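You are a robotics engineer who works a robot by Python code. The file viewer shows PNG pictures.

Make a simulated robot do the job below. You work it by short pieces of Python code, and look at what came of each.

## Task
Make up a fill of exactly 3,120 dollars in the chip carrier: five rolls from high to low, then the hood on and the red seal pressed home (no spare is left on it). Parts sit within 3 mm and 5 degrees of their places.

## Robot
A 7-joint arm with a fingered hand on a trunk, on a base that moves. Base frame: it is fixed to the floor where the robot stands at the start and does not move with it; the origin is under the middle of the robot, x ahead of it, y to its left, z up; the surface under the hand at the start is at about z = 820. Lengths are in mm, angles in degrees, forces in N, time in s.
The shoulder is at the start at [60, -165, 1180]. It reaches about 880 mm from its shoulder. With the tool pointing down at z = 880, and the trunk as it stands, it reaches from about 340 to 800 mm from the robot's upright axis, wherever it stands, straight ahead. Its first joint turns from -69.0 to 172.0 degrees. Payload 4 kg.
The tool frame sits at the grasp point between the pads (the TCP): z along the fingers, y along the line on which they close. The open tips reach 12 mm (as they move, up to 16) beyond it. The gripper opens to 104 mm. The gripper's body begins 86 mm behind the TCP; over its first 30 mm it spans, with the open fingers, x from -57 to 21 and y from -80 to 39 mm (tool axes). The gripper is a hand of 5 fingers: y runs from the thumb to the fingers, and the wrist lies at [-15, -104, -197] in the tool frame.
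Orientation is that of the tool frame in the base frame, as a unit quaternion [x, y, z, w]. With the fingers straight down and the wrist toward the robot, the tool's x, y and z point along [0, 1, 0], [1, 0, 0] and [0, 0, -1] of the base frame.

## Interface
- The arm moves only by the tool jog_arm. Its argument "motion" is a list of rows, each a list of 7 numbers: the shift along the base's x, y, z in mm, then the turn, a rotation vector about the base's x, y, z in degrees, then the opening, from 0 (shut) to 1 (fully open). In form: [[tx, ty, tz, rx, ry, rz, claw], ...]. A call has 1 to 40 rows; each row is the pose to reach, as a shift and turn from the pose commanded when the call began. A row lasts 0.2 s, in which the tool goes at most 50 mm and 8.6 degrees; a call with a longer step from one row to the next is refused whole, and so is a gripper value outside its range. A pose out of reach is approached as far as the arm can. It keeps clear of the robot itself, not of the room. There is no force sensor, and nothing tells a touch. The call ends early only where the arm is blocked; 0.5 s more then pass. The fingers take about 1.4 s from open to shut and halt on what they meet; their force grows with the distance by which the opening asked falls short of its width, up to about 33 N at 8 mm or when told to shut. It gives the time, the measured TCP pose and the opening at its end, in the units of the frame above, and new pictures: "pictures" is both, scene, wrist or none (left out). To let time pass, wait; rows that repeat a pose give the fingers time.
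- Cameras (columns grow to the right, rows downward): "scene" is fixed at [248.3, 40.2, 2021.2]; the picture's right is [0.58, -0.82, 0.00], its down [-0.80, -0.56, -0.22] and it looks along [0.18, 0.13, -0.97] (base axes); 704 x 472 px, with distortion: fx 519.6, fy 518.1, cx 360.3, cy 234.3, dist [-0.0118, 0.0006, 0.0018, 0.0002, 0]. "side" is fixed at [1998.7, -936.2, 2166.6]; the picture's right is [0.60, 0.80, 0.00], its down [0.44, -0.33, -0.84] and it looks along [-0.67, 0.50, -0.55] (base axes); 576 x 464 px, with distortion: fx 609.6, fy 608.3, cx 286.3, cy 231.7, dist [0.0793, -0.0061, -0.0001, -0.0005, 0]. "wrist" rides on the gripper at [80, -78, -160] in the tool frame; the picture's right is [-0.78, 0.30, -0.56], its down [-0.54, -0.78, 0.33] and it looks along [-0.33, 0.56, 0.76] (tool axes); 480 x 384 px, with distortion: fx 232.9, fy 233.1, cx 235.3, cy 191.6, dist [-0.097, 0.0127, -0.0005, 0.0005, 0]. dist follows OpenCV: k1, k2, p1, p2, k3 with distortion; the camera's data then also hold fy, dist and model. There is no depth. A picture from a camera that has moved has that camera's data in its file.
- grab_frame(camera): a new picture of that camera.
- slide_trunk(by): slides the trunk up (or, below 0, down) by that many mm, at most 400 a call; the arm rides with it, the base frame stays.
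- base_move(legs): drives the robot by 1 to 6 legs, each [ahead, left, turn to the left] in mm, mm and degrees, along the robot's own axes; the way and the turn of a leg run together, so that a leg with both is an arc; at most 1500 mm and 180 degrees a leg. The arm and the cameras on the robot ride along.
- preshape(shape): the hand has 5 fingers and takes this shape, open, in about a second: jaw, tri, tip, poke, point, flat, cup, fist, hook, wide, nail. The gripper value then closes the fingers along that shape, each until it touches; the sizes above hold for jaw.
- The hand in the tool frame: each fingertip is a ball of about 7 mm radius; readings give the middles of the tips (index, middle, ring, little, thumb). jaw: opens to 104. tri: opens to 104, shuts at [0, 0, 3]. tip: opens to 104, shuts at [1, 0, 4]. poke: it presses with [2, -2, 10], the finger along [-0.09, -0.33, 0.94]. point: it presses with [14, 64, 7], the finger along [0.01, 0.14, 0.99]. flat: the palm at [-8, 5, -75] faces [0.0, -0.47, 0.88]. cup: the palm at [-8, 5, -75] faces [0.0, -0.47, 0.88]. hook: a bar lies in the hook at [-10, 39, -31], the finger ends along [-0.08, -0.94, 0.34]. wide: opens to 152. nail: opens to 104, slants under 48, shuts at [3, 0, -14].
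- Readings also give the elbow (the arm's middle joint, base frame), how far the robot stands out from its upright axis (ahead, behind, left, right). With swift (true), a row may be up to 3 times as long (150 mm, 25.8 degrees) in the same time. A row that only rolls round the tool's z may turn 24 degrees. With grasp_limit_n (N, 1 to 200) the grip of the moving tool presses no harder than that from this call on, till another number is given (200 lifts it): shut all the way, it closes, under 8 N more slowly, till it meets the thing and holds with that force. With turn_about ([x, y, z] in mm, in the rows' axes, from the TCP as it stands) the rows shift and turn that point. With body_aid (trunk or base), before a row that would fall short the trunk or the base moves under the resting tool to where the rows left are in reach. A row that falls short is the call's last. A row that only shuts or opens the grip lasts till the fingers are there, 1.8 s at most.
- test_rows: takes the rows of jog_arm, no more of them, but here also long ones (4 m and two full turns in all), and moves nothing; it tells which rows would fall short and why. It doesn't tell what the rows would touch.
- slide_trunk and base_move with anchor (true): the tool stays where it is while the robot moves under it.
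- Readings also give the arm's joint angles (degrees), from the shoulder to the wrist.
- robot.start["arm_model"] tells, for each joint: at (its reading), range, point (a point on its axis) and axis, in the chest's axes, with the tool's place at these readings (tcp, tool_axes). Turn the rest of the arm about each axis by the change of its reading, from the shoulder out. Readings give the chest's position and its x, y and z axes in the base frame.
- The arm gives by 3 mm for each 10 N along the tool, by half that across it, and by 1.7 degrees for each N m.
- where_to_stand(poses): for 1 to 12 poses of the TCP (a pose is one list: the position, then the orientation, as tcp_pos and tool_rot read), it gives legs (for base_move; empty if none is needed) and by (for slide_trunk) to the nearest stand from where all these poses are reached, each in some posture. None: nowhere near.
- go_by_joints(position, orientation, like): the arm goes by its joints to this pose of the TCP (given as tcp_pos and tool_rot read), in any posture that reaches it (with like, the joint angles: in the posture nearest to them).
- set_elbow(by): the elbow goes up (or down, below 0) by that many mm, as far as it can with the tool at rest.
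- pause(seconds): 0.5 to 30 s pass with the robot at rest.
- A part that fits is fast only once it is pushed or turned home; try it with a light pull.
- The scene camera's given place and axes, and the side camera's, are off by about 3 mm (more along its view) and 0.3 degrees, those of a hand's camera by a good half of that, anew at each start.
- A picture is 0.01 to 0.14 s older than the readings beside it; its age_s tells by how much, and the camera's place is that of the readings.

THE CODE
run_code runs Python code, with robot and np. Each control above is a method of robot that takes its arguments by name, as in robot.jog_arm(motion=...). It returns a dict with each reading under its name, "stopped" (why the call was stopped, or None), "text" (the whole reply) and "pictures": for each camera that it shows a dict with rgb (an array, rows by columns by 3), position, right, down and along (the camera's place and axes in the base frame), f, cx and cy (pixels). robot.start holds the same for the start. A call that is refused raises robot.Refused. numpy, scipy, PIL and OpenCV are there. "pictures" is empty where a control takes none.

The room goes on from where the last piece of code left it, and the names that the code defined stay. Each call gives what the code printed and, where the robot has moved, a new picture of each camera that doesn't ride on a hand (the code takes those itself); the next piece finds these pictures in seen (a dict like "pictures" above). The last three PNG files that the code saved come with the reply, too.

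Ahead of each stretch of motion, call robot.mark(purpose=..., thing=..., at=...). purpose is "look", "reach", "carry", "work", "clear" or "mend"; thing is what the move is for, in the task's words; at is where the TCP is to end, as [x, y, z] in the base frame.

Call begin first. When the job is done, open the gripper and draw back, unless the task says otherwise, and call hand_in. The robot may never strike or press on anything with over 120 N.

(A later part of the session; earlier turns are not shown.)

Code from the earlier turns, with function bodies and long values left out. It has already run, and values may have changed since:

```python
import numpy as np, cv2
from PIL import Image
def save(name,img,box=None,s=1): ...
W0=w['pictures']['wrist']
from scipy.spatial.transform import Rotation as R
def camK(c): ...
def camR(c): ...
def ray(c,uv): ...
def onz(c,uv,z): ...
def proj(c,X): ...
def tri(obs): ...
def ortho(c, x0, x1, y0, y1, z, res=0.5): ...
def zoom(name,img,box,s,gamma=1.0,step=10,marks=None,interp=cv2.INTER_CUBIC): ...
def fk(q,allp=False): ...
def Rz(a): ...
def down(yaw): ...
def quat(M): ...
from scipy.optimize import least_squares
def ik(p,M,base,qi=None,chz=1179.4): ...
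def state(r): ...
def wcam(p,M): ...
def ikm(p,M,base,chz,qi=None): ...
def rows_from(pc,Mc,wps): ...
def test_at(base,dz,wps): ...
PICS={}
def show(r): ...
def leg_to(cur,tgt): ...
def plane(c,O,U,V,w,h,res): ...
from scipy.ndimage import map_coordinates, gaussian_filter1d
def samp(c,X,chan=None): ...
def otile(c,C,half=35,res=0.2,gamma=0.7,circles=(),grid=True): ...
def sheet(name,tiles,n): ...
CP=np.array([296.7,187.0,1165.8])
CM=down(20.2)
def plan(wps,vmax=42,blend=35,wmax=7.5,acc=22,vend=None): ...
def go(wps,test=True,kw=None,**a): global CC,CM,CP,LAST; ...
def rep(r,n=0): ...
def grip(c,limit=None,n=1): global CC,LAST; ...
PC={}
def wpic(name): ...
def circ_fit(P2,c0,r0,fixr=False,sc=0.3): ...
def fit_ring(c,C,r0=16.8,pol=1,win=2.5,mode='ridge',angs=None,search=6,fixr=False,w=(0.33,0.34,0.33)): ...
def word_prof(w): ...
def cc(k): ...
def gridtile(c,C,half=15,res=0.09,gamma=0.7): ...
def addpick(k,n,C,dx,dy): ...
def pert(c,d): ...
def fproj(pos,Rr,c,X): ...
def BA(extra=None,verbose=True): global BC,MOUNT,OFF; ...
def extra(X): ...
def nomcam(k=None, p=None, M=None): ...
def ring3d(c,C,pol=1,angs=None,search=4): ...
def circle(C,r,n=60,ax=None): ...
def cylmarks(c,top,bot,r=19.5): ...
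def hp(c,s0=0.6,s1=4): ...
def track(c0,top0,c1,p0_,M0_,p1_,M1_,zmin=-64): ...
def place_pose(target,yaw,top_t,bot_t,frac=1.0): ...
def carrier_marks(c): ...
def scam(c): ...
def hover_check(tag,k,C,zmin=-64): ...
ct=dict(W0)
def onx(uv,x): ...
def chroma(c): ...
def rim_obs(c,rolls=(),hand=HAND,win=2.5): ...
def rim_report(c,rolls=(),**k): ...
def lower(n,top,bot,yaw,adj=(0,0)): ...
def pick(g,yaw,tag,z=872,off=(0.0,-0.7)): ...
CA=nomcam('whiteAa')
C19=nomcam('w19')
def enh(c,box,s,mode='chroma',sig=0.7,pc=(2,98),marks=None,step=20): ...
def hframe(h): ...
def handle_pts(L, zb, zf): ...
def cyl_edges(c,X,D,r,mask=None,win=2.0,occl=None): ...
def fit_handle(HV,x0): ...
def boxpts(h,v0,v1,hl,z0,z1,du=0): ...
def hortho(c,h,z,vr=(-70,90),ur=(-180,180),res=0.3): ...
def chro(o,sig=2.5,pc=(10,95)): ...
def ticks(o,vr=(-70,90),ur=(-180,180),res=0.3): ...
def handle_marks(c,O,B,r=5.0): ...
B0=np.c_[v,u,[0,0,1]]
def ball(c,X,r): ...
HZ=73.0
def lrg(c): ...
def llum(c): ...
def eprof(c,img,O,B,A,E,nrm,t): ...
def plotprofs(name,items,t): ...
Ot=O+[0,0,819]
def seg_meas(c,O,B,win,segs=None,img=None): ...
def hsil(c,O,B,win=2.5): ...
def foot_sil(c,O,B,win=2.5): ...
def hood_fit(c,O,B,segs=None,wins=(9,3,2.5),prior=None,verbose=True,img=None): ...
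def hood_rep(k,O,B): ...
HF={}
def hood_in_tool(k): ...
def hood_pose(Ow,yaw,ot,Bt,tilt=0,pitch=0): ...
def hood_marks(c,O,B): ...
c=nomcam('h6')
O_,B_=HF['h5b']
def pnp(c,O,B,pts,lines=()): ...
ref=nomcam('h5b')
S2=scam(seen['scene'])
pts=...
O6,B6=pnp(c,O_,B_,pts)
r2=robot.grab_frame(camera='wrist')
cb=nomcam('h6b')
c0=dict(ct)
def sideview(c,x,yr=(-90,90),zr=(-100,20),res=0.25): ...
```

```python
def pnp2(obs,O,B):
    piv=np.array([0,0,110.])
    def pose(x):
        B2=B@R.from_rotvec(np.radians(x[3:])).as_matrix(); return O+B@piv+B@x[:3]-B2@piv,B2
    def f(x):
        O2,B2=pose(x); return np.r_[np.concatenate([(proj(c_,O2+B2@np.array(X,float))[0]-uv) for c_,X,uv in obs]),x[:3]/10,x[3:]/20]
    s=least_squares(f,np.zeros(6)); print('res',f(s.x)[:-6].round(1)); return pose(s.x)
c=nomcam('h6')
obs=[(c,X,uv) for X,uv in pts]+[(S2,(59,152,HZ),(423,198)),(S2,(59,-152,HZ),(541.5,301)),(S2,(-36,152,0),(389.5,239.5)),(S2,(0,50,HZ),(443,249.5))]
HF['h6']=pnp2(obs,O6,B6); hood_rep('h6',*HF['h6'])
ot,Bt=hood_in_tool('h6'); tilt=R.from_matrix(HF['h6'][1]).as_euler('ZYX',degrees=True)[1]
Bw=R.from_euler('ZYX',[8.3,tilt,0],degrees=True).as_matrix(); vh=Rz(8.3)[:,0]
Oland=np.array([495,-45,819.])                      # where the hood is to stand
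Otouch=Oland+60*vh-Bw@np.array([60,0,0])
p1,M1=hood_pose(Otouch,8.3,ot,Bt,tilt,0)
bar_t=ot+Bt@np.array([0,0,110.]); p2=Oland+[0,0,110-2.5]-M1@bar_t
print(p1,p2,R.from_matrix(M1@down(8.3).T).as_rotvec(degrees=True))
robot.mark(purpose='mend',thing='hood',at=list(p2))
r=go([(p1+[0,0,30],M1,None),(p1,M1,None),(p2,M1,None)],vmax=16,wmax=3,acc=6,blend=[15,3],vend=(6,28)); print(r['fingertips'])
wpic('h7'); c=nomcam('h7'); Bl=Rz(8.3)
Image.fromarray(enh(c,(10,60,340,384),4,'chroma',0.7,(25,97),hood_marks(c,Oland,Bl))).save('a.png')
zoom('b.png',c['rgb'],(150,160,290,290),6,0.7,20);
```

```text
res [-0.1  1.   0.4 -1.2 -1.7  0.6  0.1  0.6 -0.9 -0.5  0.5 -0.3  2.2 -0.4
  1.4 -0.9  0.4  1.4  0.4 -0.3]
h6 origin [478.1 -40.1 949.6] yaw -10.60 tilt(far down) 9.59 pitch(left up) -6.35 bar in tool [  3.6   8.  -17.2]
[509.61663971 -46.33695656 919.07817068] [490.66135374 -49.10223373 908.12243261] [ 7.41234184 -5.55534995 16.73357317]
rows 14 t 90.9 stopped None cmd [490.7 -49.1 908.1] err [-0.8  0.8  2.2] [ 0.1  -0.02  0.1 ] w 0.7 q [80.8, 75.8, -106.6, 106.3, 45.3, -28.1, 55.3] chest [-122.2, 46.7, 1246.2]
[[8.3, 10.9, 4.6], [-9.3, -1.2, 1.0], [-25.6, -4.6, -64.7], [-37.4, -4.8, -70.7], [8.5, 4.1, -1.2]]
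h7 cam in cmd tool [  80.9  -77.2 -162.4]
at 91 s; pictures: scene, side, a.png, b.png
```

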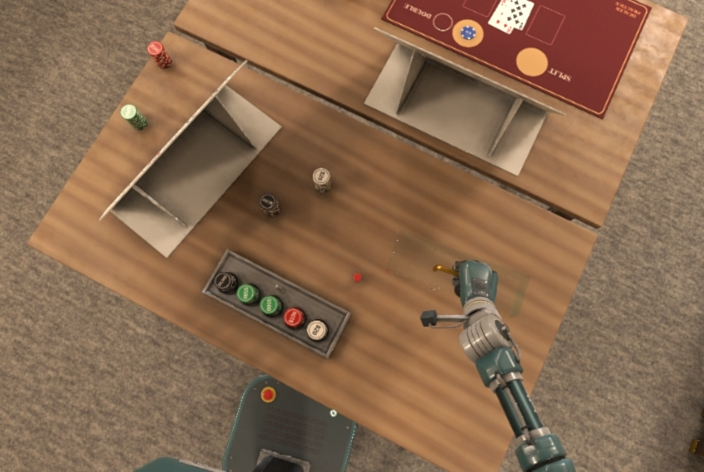

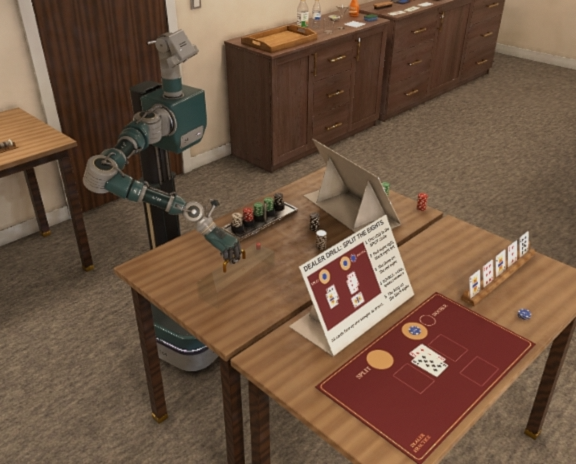

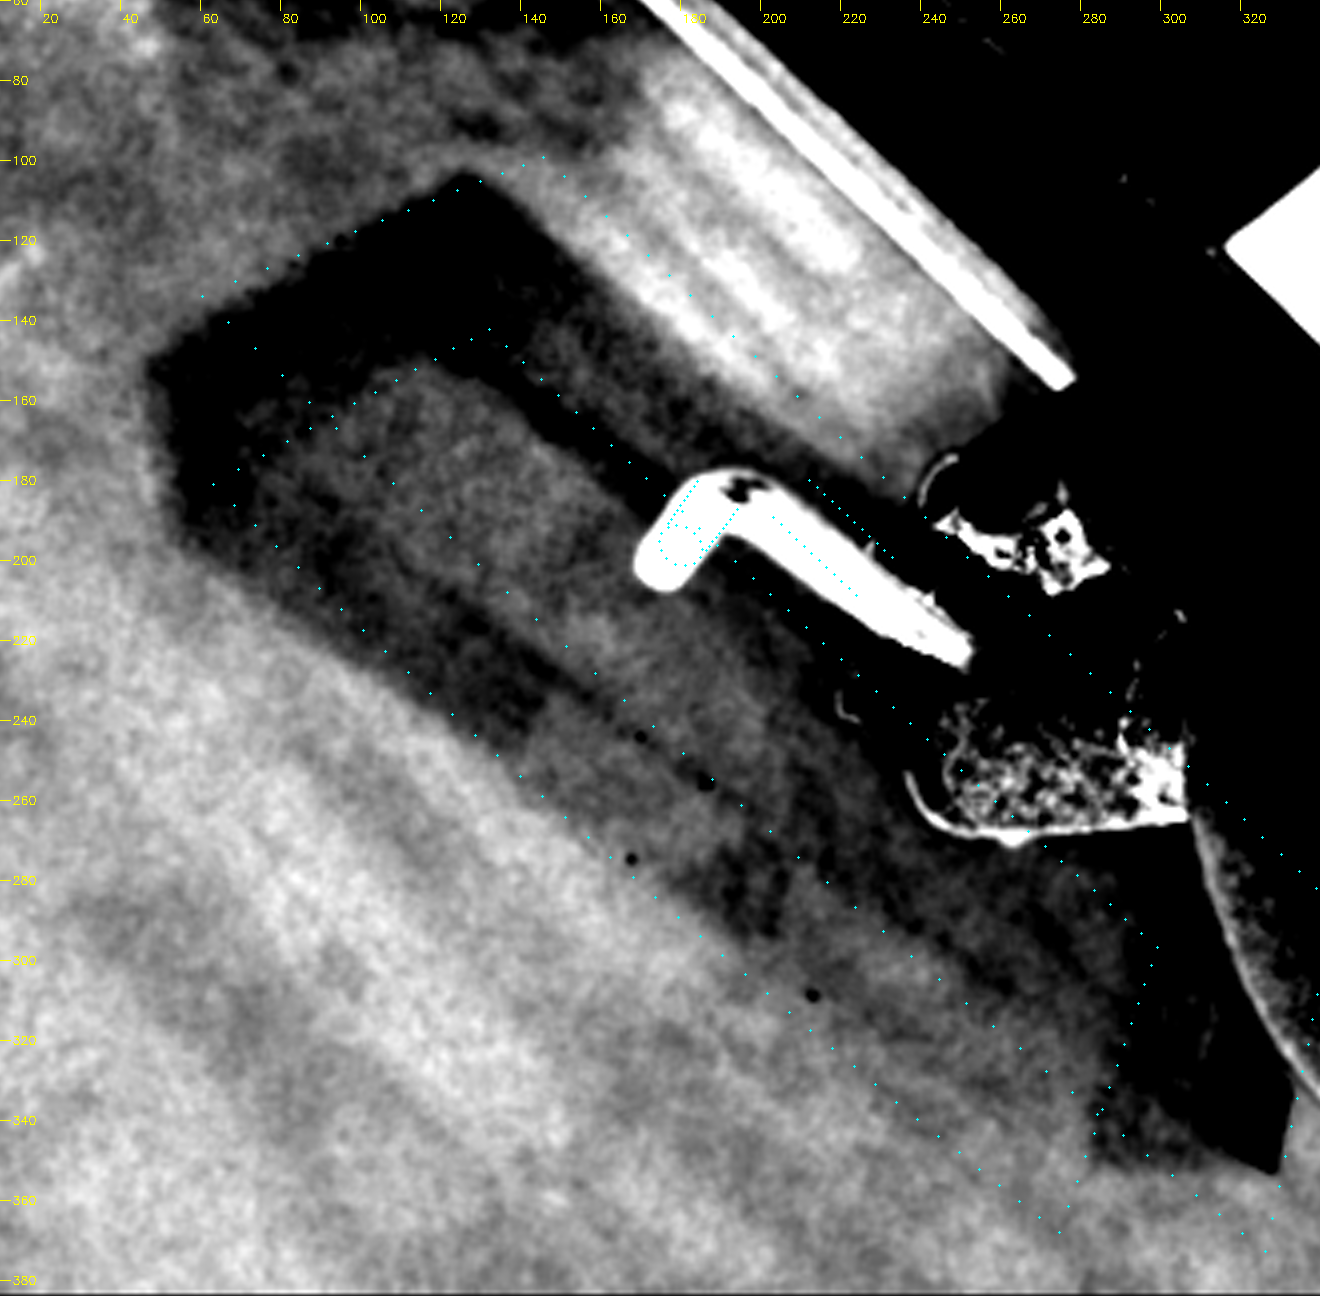

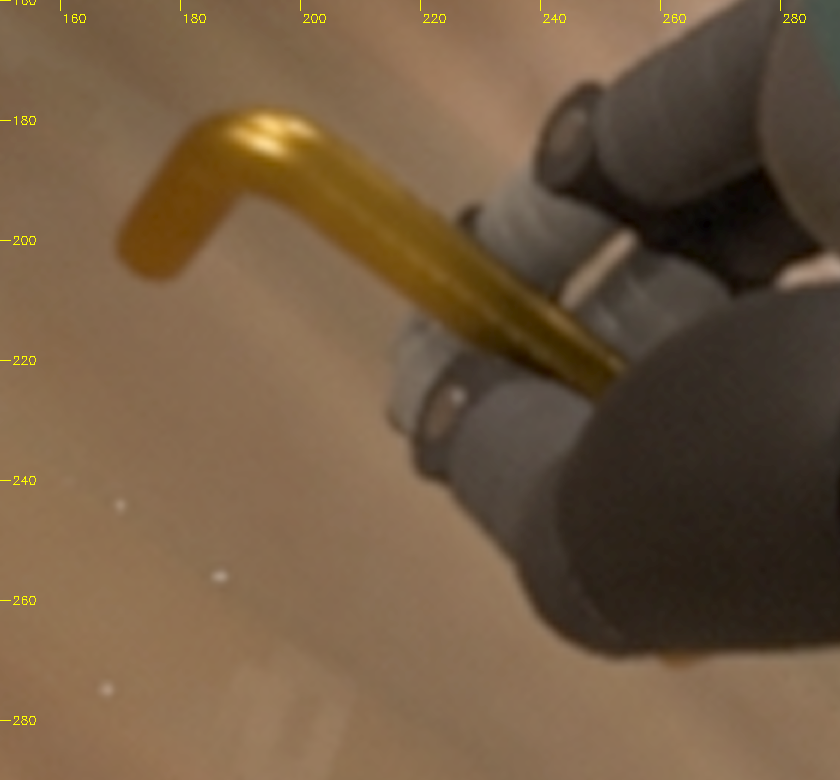

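```python
S3=scam(seen['scene'])
obs=[(c,X,uv) for X,uv in [((0,50,HZ),(175.3,201)),((0,47,107),(193.5,185)),((-36,152,0),(54,194)),((-36,152,HZ),(46,150)),((59,152,HZ),(126.5,102.5)),((-36,-152,HZ),(330,354)),((-36,-152,0),(283,351))]]
O7,B7=pnp2(obs,Oland,Rz(14)); hood_rep('h7',O7,B7)
HF['h7']=hood_fit(c,O7,B7,wins=(3,2.5),prior=(2,2,2,2,2,2)); hood_rep('h7',*HF['h7'])
O_,B_=HF['h7']; print('bottom corners z',[(O_+B_@np.array(x))[2].round(1) for x in [(-36,152,0),(60,152,0),(60,-152,0),(-36,-152,0)]])
```

```text
res [ 0.7  0.1 -0.9 -0.8 -0.2  0.7 -0.6  0.9  1.8 -0.7  0.7 -0.5 -1.3  0.4]
h7 origin [497.9 -44.7 816.5] yaw 15.14 tilt(far down) -1.39 pitch(left up) -0.33 bar in tool [  3.7   8.2 -17.1]
  segs [(0, np.float64(-0.1), np.float64(1.0)), (1, np.float64(-0.1), np.float64(1.1)), (2, np.float64(1.8), np.float64(1.1)), (3, np.float64(-0.5), np.float64(0.8)), (4, np.float64(0.6), np.float64(0.2)), (5, np.float64(1.1), np.float64(0.5)), (6, np.float64(-0.4), np.float64(0.5)), (7, np.float64(-0.1), np.float64(0.6)), (8, np.float64(-0.1), np.float64(2.4)), (9, np.float64(-0.9), np.float64(0.7)), (11, np.float64(0.2), np.float64(0.7)), (12, np.float64(-0.0), np.float64(0.4)), (13, np.float64(0.2), np.float64(0.4))]
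  sd [0.63 0.15 0.94 0.34 0.26 0.16] rms 0.9
h7 origin [495.  -43.8 816.8] yaw 15.31 tilt(far down) -0.43 pitch(left up) 0.50 bar in tool [  3.9   7.5 -17.5]
bottom corners z [np.float64(817.8), np.float64(818.5), np.float64(815.9), np.float64(815.2)]
at 91 s; pictures: none, as the robot has not moved
```

```python
r=grip(0.42)
Hc=np.array([495.8,-44.2,930.0])
r=go([(Hc,15.0,0.34)],vmax=10,wmax=4,acc=6); print(r['fingertips'])
wpic('h8'); c=nomcam('h8')
HF['h8']=hood_fit(c,np.array([495.8,-44.2,819]),Rz(15.2),wins=(6,3,2.5),prior=(4,4,0.3,0.2,0.2,4)); hood_rep('h8',*HF['h8'])
ctrue=dict(ct); ctrue['position']=ct['position']+[-2.1,-0.3,0]; ctrue['rgb']=c['rgb']
tips=np.array(r['fingertips'])[[0,1,4]]
zoom('a.png',c['rgb'],(150,185,270,280),10,0.9,10,hood_marks(c,*HF['h8'])+[(proj(ctrue,np.vstack([ball(ctrue,t,7) for t in tips])),(255,0,0))]);
Image.fromarray(enh(c,(10,60,340,384),3.5,'chroma',0.7,(25,97),hood_marks(c,*HF['h8']))).save('b.png')
```

```text
rows 1 t 92.6 stopped None cmd [490.7 -49.1 908.1] err [-2.3  1.5  0.6] [0.05 0.14 0.18] w 43.9 q [80.7, 75.7, -106.7, 106.3, 45.3, -28.1, 55.3] chest [-122.5, 46.8, 1246.2]
[[8.3, 28.1, 4.5], [-8.2, 28.6, 4.3], [-25.4, -7.1, -55.7], [-37.0, -7.2, -63.7], [-0.8, -28.7, 3.3]]
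rows 5 t 94.1 stopped None cmd [495.8 -44.2 930. ] err [-3.3  1.8 -0.7] [0.07 0.09 0.11] w 35.6 q [84.8, 70.6, -104.4, 107.6, 48.5, -48.8, 61.0] chest [-122.3, 47.1, 1246.2]
[[8.9, 24.5, 3.7], [-9.3, 24.5, 2.8], [-25.4, -7.1, -55.7], [-36.1, -7.9, -62.1], [-0.2, -24.8, 2.9]]
h8 cam in cmd tool [  80.2  -79.2 -160.7]
  segs [(0, np.float64(0.2), np.float64(1.6)), (1, np.float64(0.5), np.float64(2.0)), (2, np.float64(0.1), np.float64(1.0)), (3, np.float64(0.2), np.float64(1.2)), (4, np.float64(0.1), np.float64(1.2)), (5, np.float64(0.1), np.float64(0.8)), (6, np.float64(0.1), np.float64(0.8)), (7, np.float64(-0.8), np.float64(0.6)), (8, np.float64(0.4), np.float64(1.3)), (9, np.float64(-0.0), np.float64(0.3)), (10, np.float64(-0.4), np.float64(0.5)), (11, np.float64(-0.2), np.float64(0.6)), (12, np.float64(-0.0), np.float64(0.3)), (13, np.float64(1.1), np.float64(0.3))]
  sd [0.19 0.15 0.4  0.26 0.14 0.15] rms 0.51
h8 origin [495.  -44.7 819.3] yaw 15.22 tilt(far down) -0.05 pitch(left up) 0.35 bar in tool [-0.9 -1.   0.7]
at 94 s; pictures: scene, side, a.png, b.png
```

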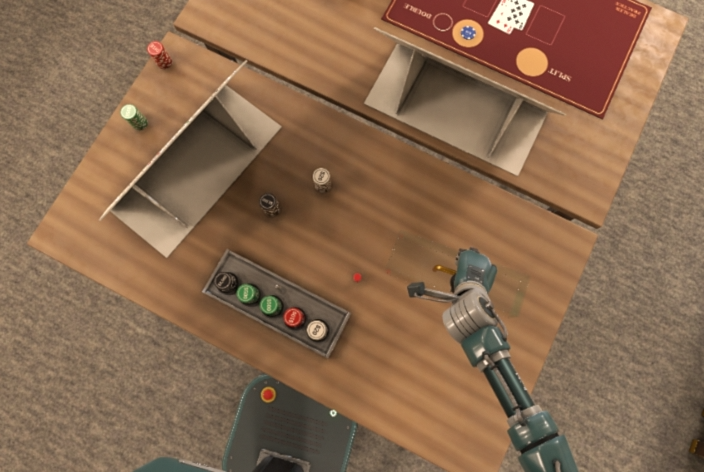

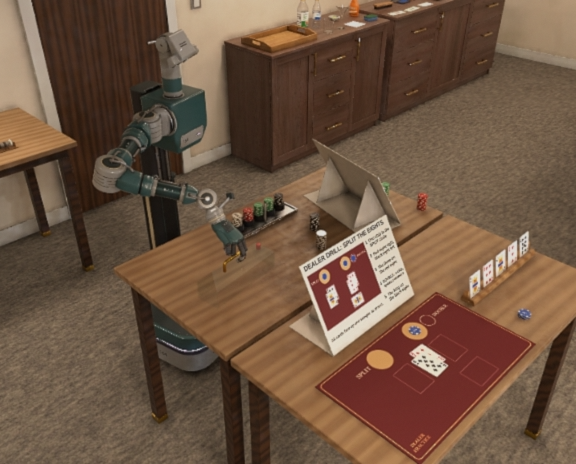

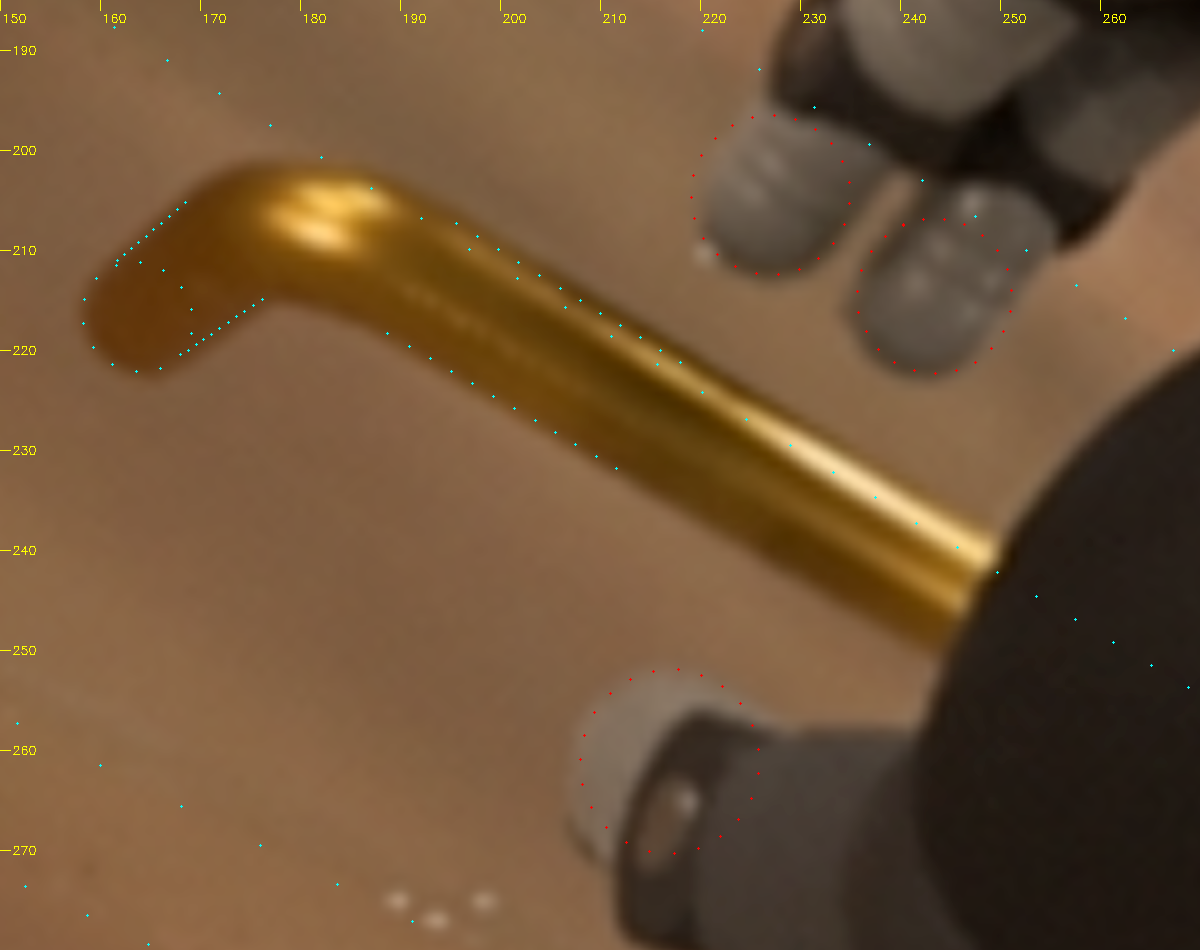

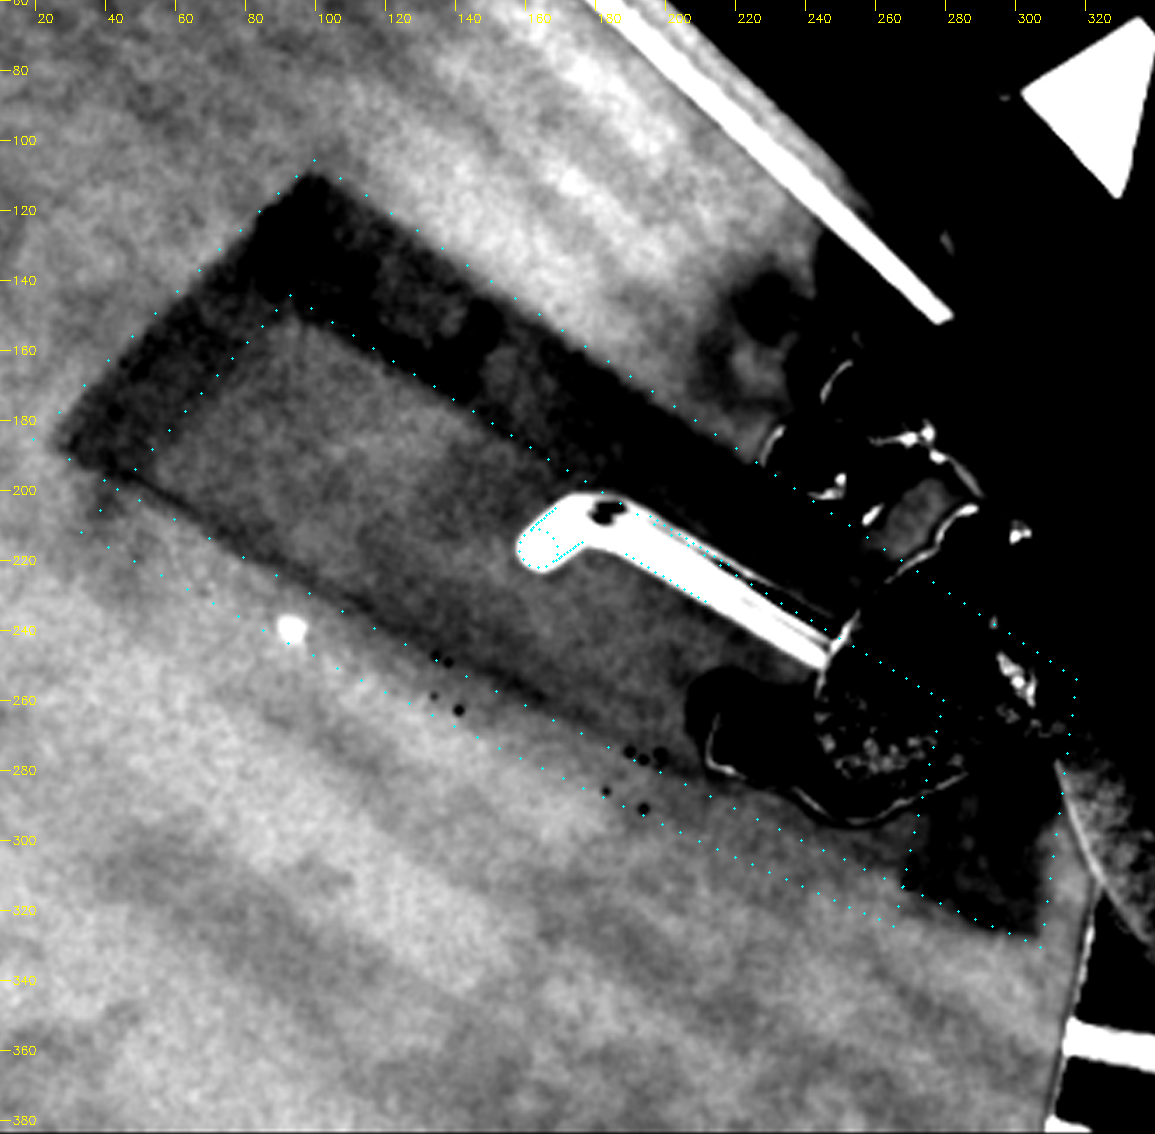

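```python
def true_tool(k,X):
    c=nomcam(k); Y=camR(c)@(X-c['position']); return ctrue['position']+camR(ctrue).T@Y
for k,O_,yw in [('h2',Ot,9.0),('h8',np.array([495,-44.7,819]),15.2)]:
    o_,b_=hood_fit(nomcam(k),O_,Rz(yw),wins=(3,2.5,2.5),prior=(5,5,5,0.15,0.15,4),verbose=False); hood_rep(k,o_,b_); print('   bar in true tool',true_tool(k,o_+b_@[0,0,110]).round(1))
# bar height from both silhouettes, using the colour step at the outer edge
def bar_edges(c,O,B,us):
    f=np.asarray(c['rgb']).astype(float); im=f[...,1]-1.35*f[...,2]; out=[]
    for s in (-1,1):
        t=np.arange(2.5,9,0.05); v=0
        for u_ in us:
            X=O+B@np.array([0,u_,110.]); n=np.cross(B[:,1],X-c['position']); n/=np.linalg.norm(n); p=proj(c,X+s*t[:,None]*n); v=v+map_coordinates(im,[p[:,1],p[:,0]],order=3)
        g=-np.gradient(gaussian_filter1d(v,4)); out.append(t[g[10:-10].argmax()+10])
    w=O+B@[0,np.mean(us),110]-c['position']; return np.round(out,2),round(float(np.degrees(np.arctan2(w@B[:,0],-w[2]))),1)
for k,c_,O_,B_,us in [('h2',nomcam('h2'),*HF['h2'],range(10,36,2)),('h8',nomcam('h8'),*HF['h8'],range(10,36,2)),('whiteAa',CA,Ot,B0,range(-30,30,3)),('w19',C19,Ot,B0,range(-30,30,3)),('h1',nomcam('h1'),Ot,B0,range(-20,30,3))]:
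    print(k,bar_edges(c_,O_,B_,us))
```

```text
h2 origin [526.3 -63.  819. ] yaw 9.16 tilt(far down) -0.12 pitch(left up) 0.01 bar in tool [-0.6  0.5 -1. ]
   bar in true tool [-2.9  0.8  0.3]
h8 origin [494.7 -45.1 820.4] yaw 15.18 tilt(far down) -0.09 pitch(left up) 0.05 bar in tool [-0.7 -1.4 -0.4]
   bar in true tool [-3.1 -1.1  0.9]
h2 (array([5.9, 5.3]), 26.0)
h8 (array([5.95, 5.25]), 25.6)
whiteAa (array([3.5, 6.9]), 65.7)
w19 (array([3. , 7.1]), 56.3)
h1 (array([3. , 5.1]), 21.9)
at 94 s; pictures: none, as the robot has not moved
```

```python
def hm(c,O,B,zb,zf,r,col):
    X=np.array([(0,u_,zb) for u_ in np.arange(-38,39,4)]+[(0,s*50,z_) for s in (-1,1) for z_ in np.arange(zf,zb-11,3)],float)
    D=np.array([(0,1,0)]*20+[(0,0,1)]*(len(X)-20),float)@B.T; X=O+X@B.T; n=np.cross(D,X-c['position']); n/=np.linalg.norm(n,axis=1)[:,None]
    ft=np.vstack([O+circle([0,s*50,zf],r,16)@B.T for s in (-1,1)])
    return (proj(c,np.vstack([X+r*n,X-r*n,ft])),col)
zoom('a.png',CA['rgb'],(268,68,362,143),14,0.9,10,[hm(CA,Ot,B0,108,73,5,(0,255,255))]);
zoom('b.png',C19['rgb'],(245,96,332,152),14,0.9,10,[hm(C19,Ot,B0,108,73,5,(0,255,255))]);
zoom('c.png',CA['rgb'],(160,15,260,125),11,1.3,10,hood_marks(CA,Ot,B0));
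```

```text
at 94 s; pictures: a.png, b.png, c.png
```

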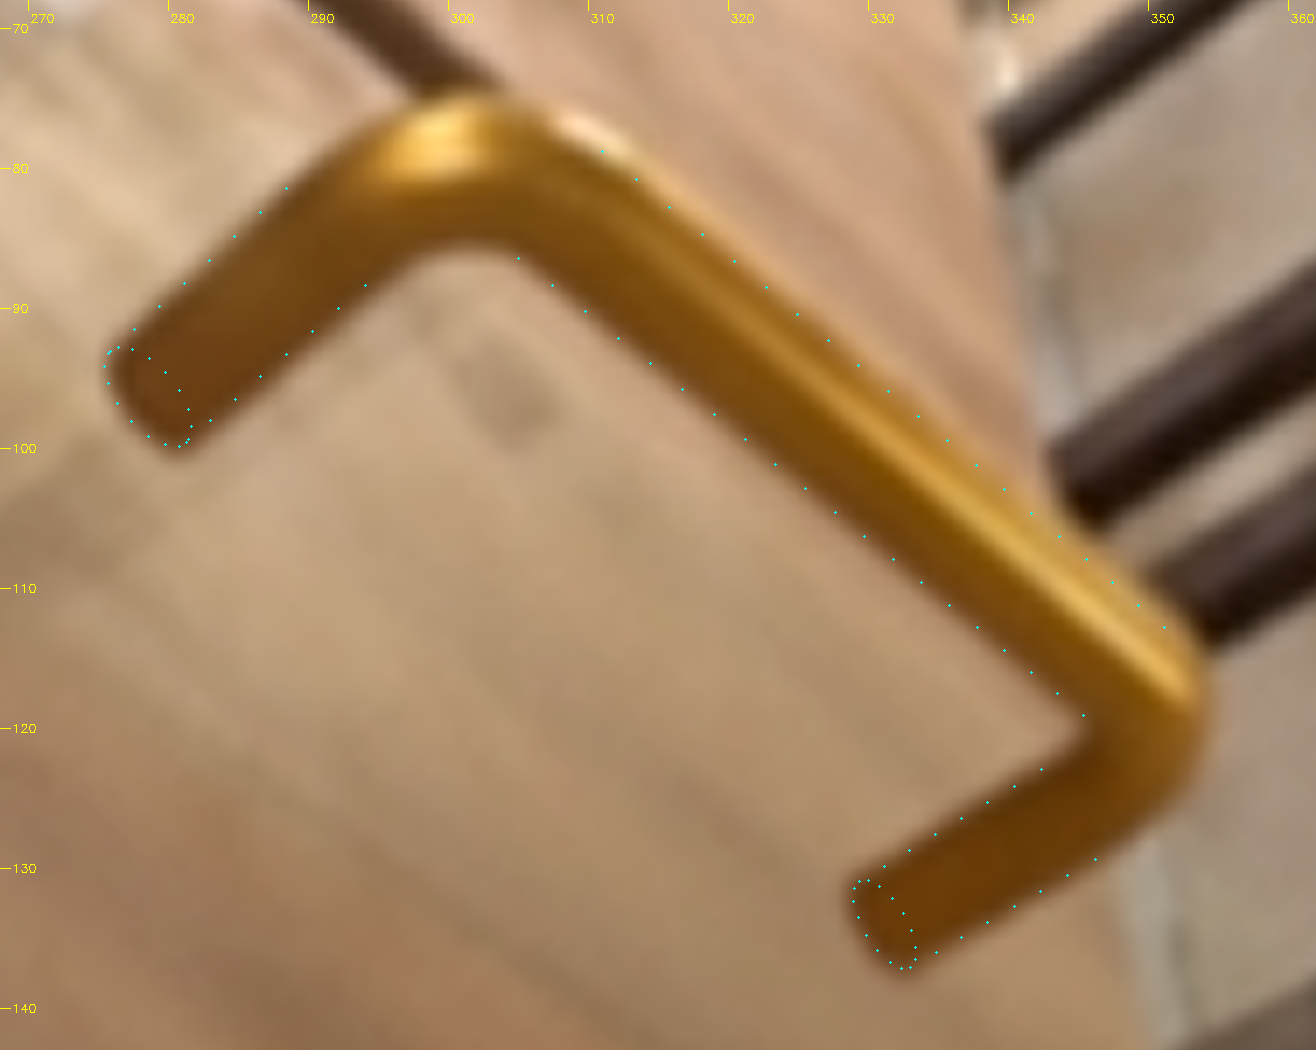

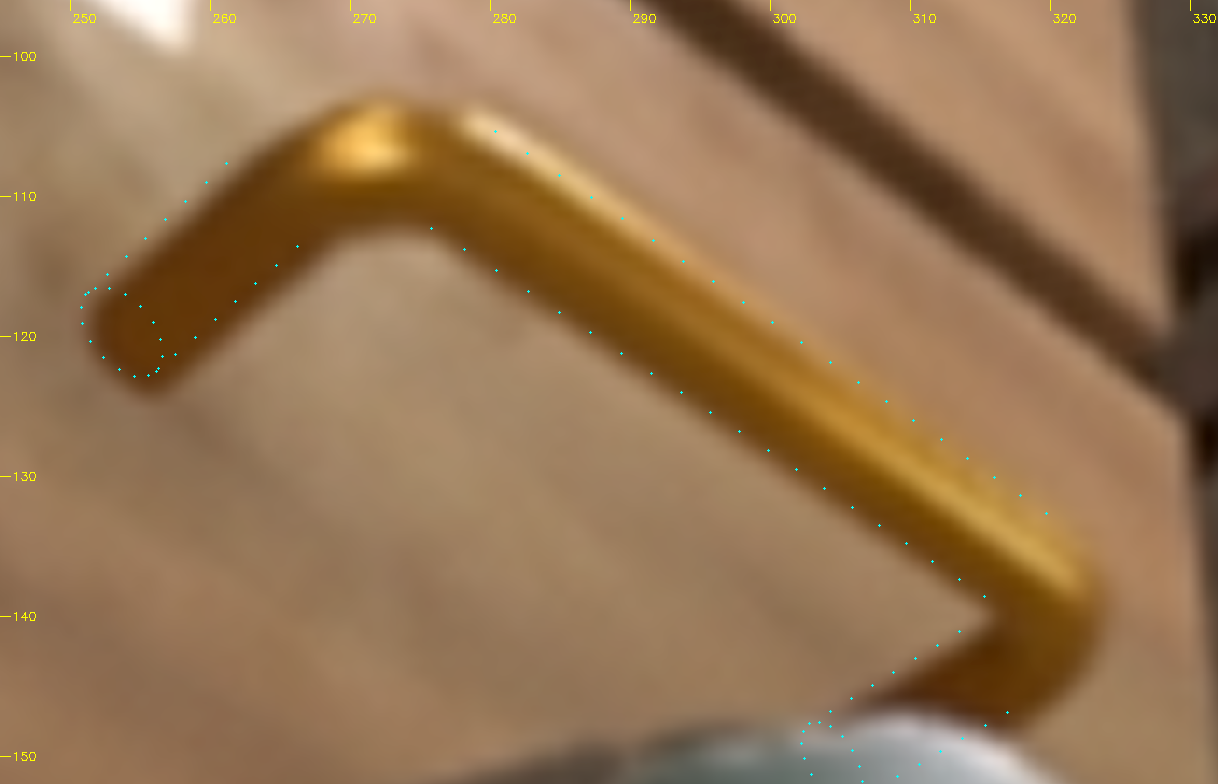

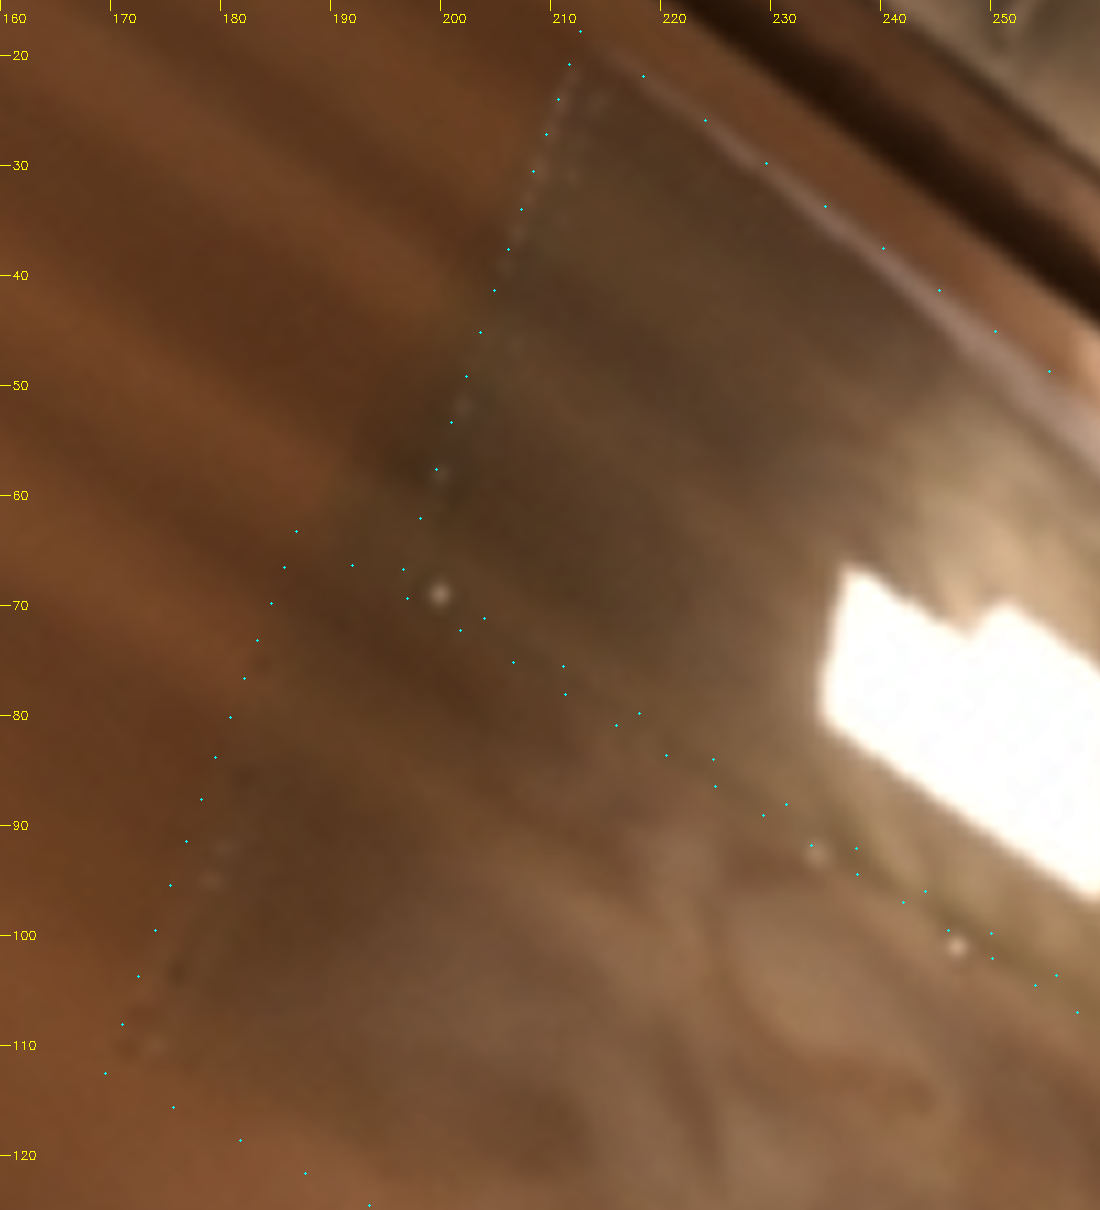

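```python
r=go([(CP+CM@np.array([-3.2,-0.8,-0.8]),None,None)],vmax=6,acc=6)
r=grip(0.0,12)
wpic('h9'); HF['h9']=hood_fit(nomcam('h9'),*HF['h8'],wins=(4,2.5),verbose=False); hood_rep('h9',*HF['h9'])
robot.mark(purpose='carry',thing='hood',at=[210.5,251.2,940])
PMh=R.from_rotvec(Rz(15)[:,1]*np.radians(-3)).as_matrix()@CM
r=go([(CP+[0,0,22],PMh,None)],vmax=10,acc=6); print(r['fingertips'])
wpic('h10'); O_,B_=HF['h9']; HF['h10']=hood_fit(nomcam('h10'),O_+[0,0,22],B_,verbose=False); hood_rep('h10',*HF['h10'])
r=robot.pause(seconds=2.0); LAST=r; rep(r); print(r['fingertips'])
wpic('h11'); HF['h11']=hood_fit(nomcam('h11'),*HF['h10'],wins=(5,2.5),verbose=False); hood_rep('h11',*HF['h11'])
sheet('a.png',[zoom(None,PICS[k]['rgb'],(150,175,265,275),6,0.7,20) for k in ['h8','h9','h10','h11']],2)
```

```text
rows 1 t 94.8 stopped None cmd [495.9 -47.5 930.8] err [-3.5  1.5 -0.3] [0.07 0.09 0.11] w 36.1 q [84.9, 71.0, -104.3, 107.5, 48.9, -48.6, 60.4] chest [-122.4, 46.9, 1246.2]
rows 1 t 96.9 stopped None cmd [495.9 -47.5 930.8] err [-3.1  1.4 -0.2] [ 0.09 -0.07  0.21] w 9.6 q [84.9, 71.1, -104.3, 107.6, 48.9, -48.5, 60.3] chest [-122.0, 47.2, 1246.2]
[[8.2, 11.2, 4.7], [-8.9, 10.8, 3.8], [-24.5, -7.3, -60.1], [-36.1, -7.9, -65.9], [-0.3, -11.2, 2.3]]
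h9 cam in cmd tool [  80.7  -79.5 -161.1]
h9 origin [494.5 -44.5 819.5] yaw 15.43 tilt(far down) -0.23 pitch(left up) 0.64 bar in tool [ 2.  -0.9  1.3]
rows 3 t 98.0 stopped None cmd [495.9 -47.5 952.8] err [-0.6 -0.   0.7] [-0.17  0.12  0.11] w 6.4 q [85.8, 73.0, -102.7, 110.5, 46.9, -49.8, 61.3] chest [-122.6, 47.0, 1246.2]
[[8.2, 7.0, 3.1], [-9.1, 4.4, 0.6], [-24.4, -5.2, -65.9], [-37.3, -6.3, -70.5], [1.1, -3.5, 0.5]]
h10 cam in cmd tool [  80.9  -78.7 -161.7]
h10 origin [503.4 -54.7 843.3] yaw 13.89 tilt(far down) -4.42 pitch(left up) -8.21 bar in tool [ 7.  -2.8  0.8]
rows 0 t 100.1 stopped None cmd [495.9 -47.5 952.8] err [-1.6  1.8 -0.1] [-0.26  0.19  0.11] w 0.1 q [85.8, 73.1, -102.7, 110.6, 47.0, -49.7, 61.3] chest [-122.4, 47.0, 1246.2]
[[7.2, 4.1, 3.6], [-8.6, 2.0, 2.0], [-24.7, -4.1, -65.2], [-37.3, -6.3, -70.5], [-0.2, -3.3, 1.5]]
h11 cam in cmd tool [  80.9  -79.1 -161.8]
h11 origin [503.5 -53.7 842.9] yaw 14.48 tilt(far down) -4.49 pitch(left up) -8.31 bar in tool [ 8.  -2.6  1.3]
at 100 s; pictures: scene, side, a.png
```

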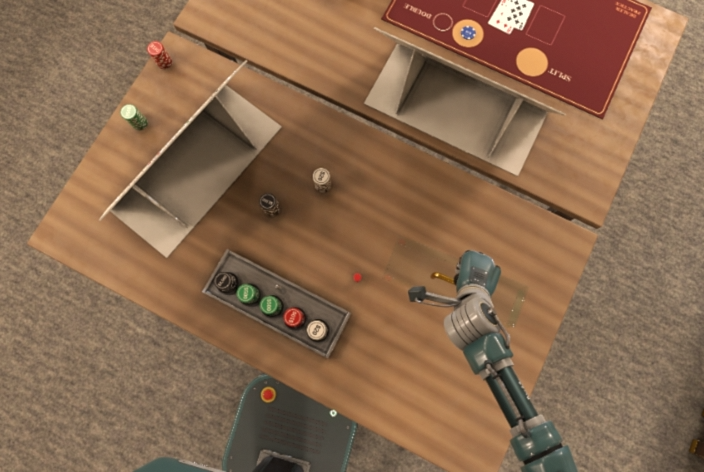

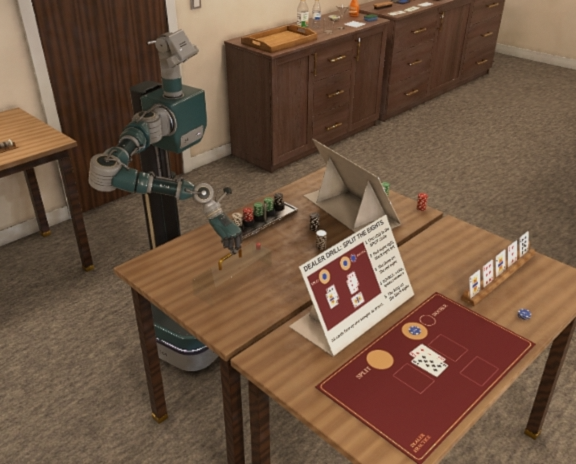

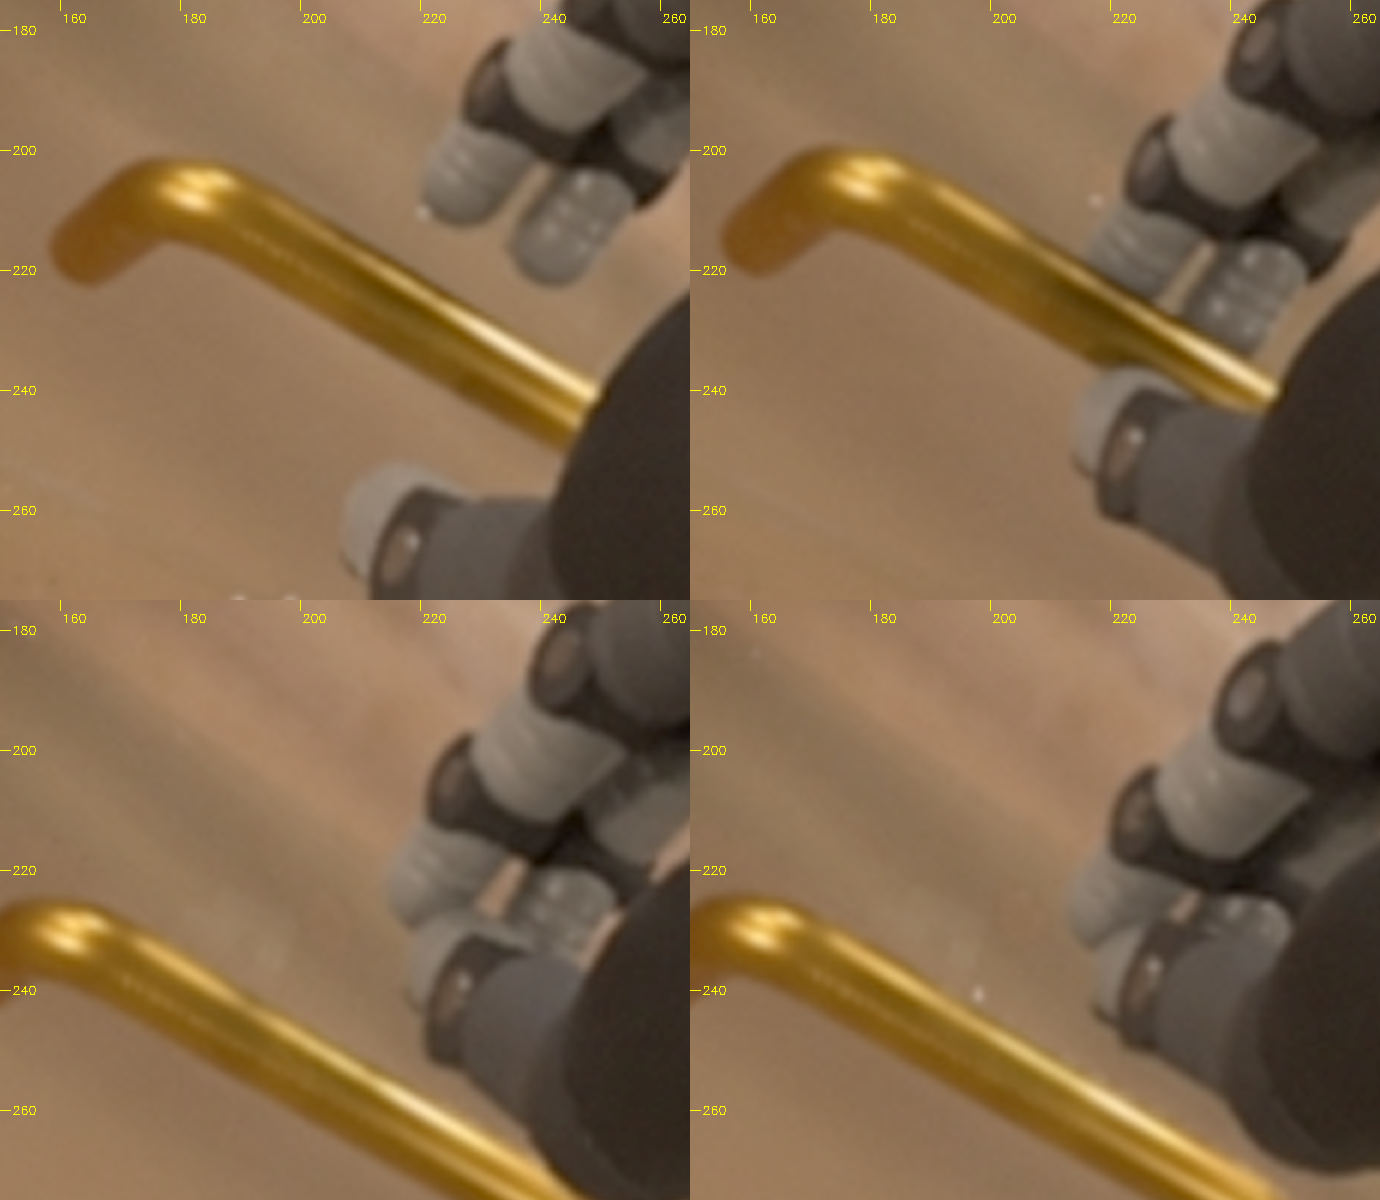

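```python
c=nomcam('h11')
HF['h11']=hood_fit(c,np.array([494.6,-44.6,819]),Rz(15.3),wins=(9,4,2.5),prior=(8,8,1,0.3,0.3,4)); hood_rep('h11',*HF['h11'])
Image.fromarray(enh(c,(10,90,340,384),3.5,'chroma',0.7,(25,97),hood_marks(c,*HF['h11']))).save('a.png')
def holeview(c,O,B,gain=7):
    o=plane(c,O+B@np.array([66,26,HZ]),-B[:,1],-B[:,0],52,48,0.12).astype(float)
    o=(o-np.median(o,(0,1)))*gain+128; t=np.ascontiguousarray(np.clip(o,0,255).astype(np.uint8))
    for a in (32.3,37.3,42.3,47.3,52.3):
        for b in (-10,-5,0,5,10): cv2.circle(t,(int((26-b)/.12),int((66-a)/.12)),2,(255,0,0) if (b==0 and a==42.3) else (0,160,255),-1)
    return t
sheet('b.png',[holeview(nomcam(k),*HF[j]) for k,j in [('h11','h11'),('h10','h11'),('h8','h8'),('h9','h9'),('h2','h2')]]+[holeview(C19,Ot+[0,-1.7,0],B0,4)],3)
```

```text
segs [(0, np.float64(-0.6), np.float64(1.4)), (1, np.float64(-0.0), np.float64(1.2)), (2, np.float64(2.4), np.float64(-0.0)), (3, np.float64(1.4), np.float64(0.2)), (6, np.float64(-1.9), np.float64(0.2)), (7, np.float64(-2.3), np.float64(0.0)), (8, np.float64(-0.7), np.float64(0.3)), (9, np.float64(-0.1), np.float64(0.7)), (10, np.float64(-0.1), np.float64(0.9)), (11, np.float64(0.1), np.float64(1.1)), (12, np.float64(0.9), np.float64(0.8)), (13, np.float64(0.3), np.float64(0.5))]
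  sd [0.53 0.27 0.98 0.37 0.22 0.18] rms 4.01
h11 origin [490.3 -46.8 818.6] yaw 13.27 tilt(far down) 3.50 pitch(left up) -0.38 bar in tool [ 2.6  0.3 24.4]
at 100 s; pictures: a.png, b.png
```

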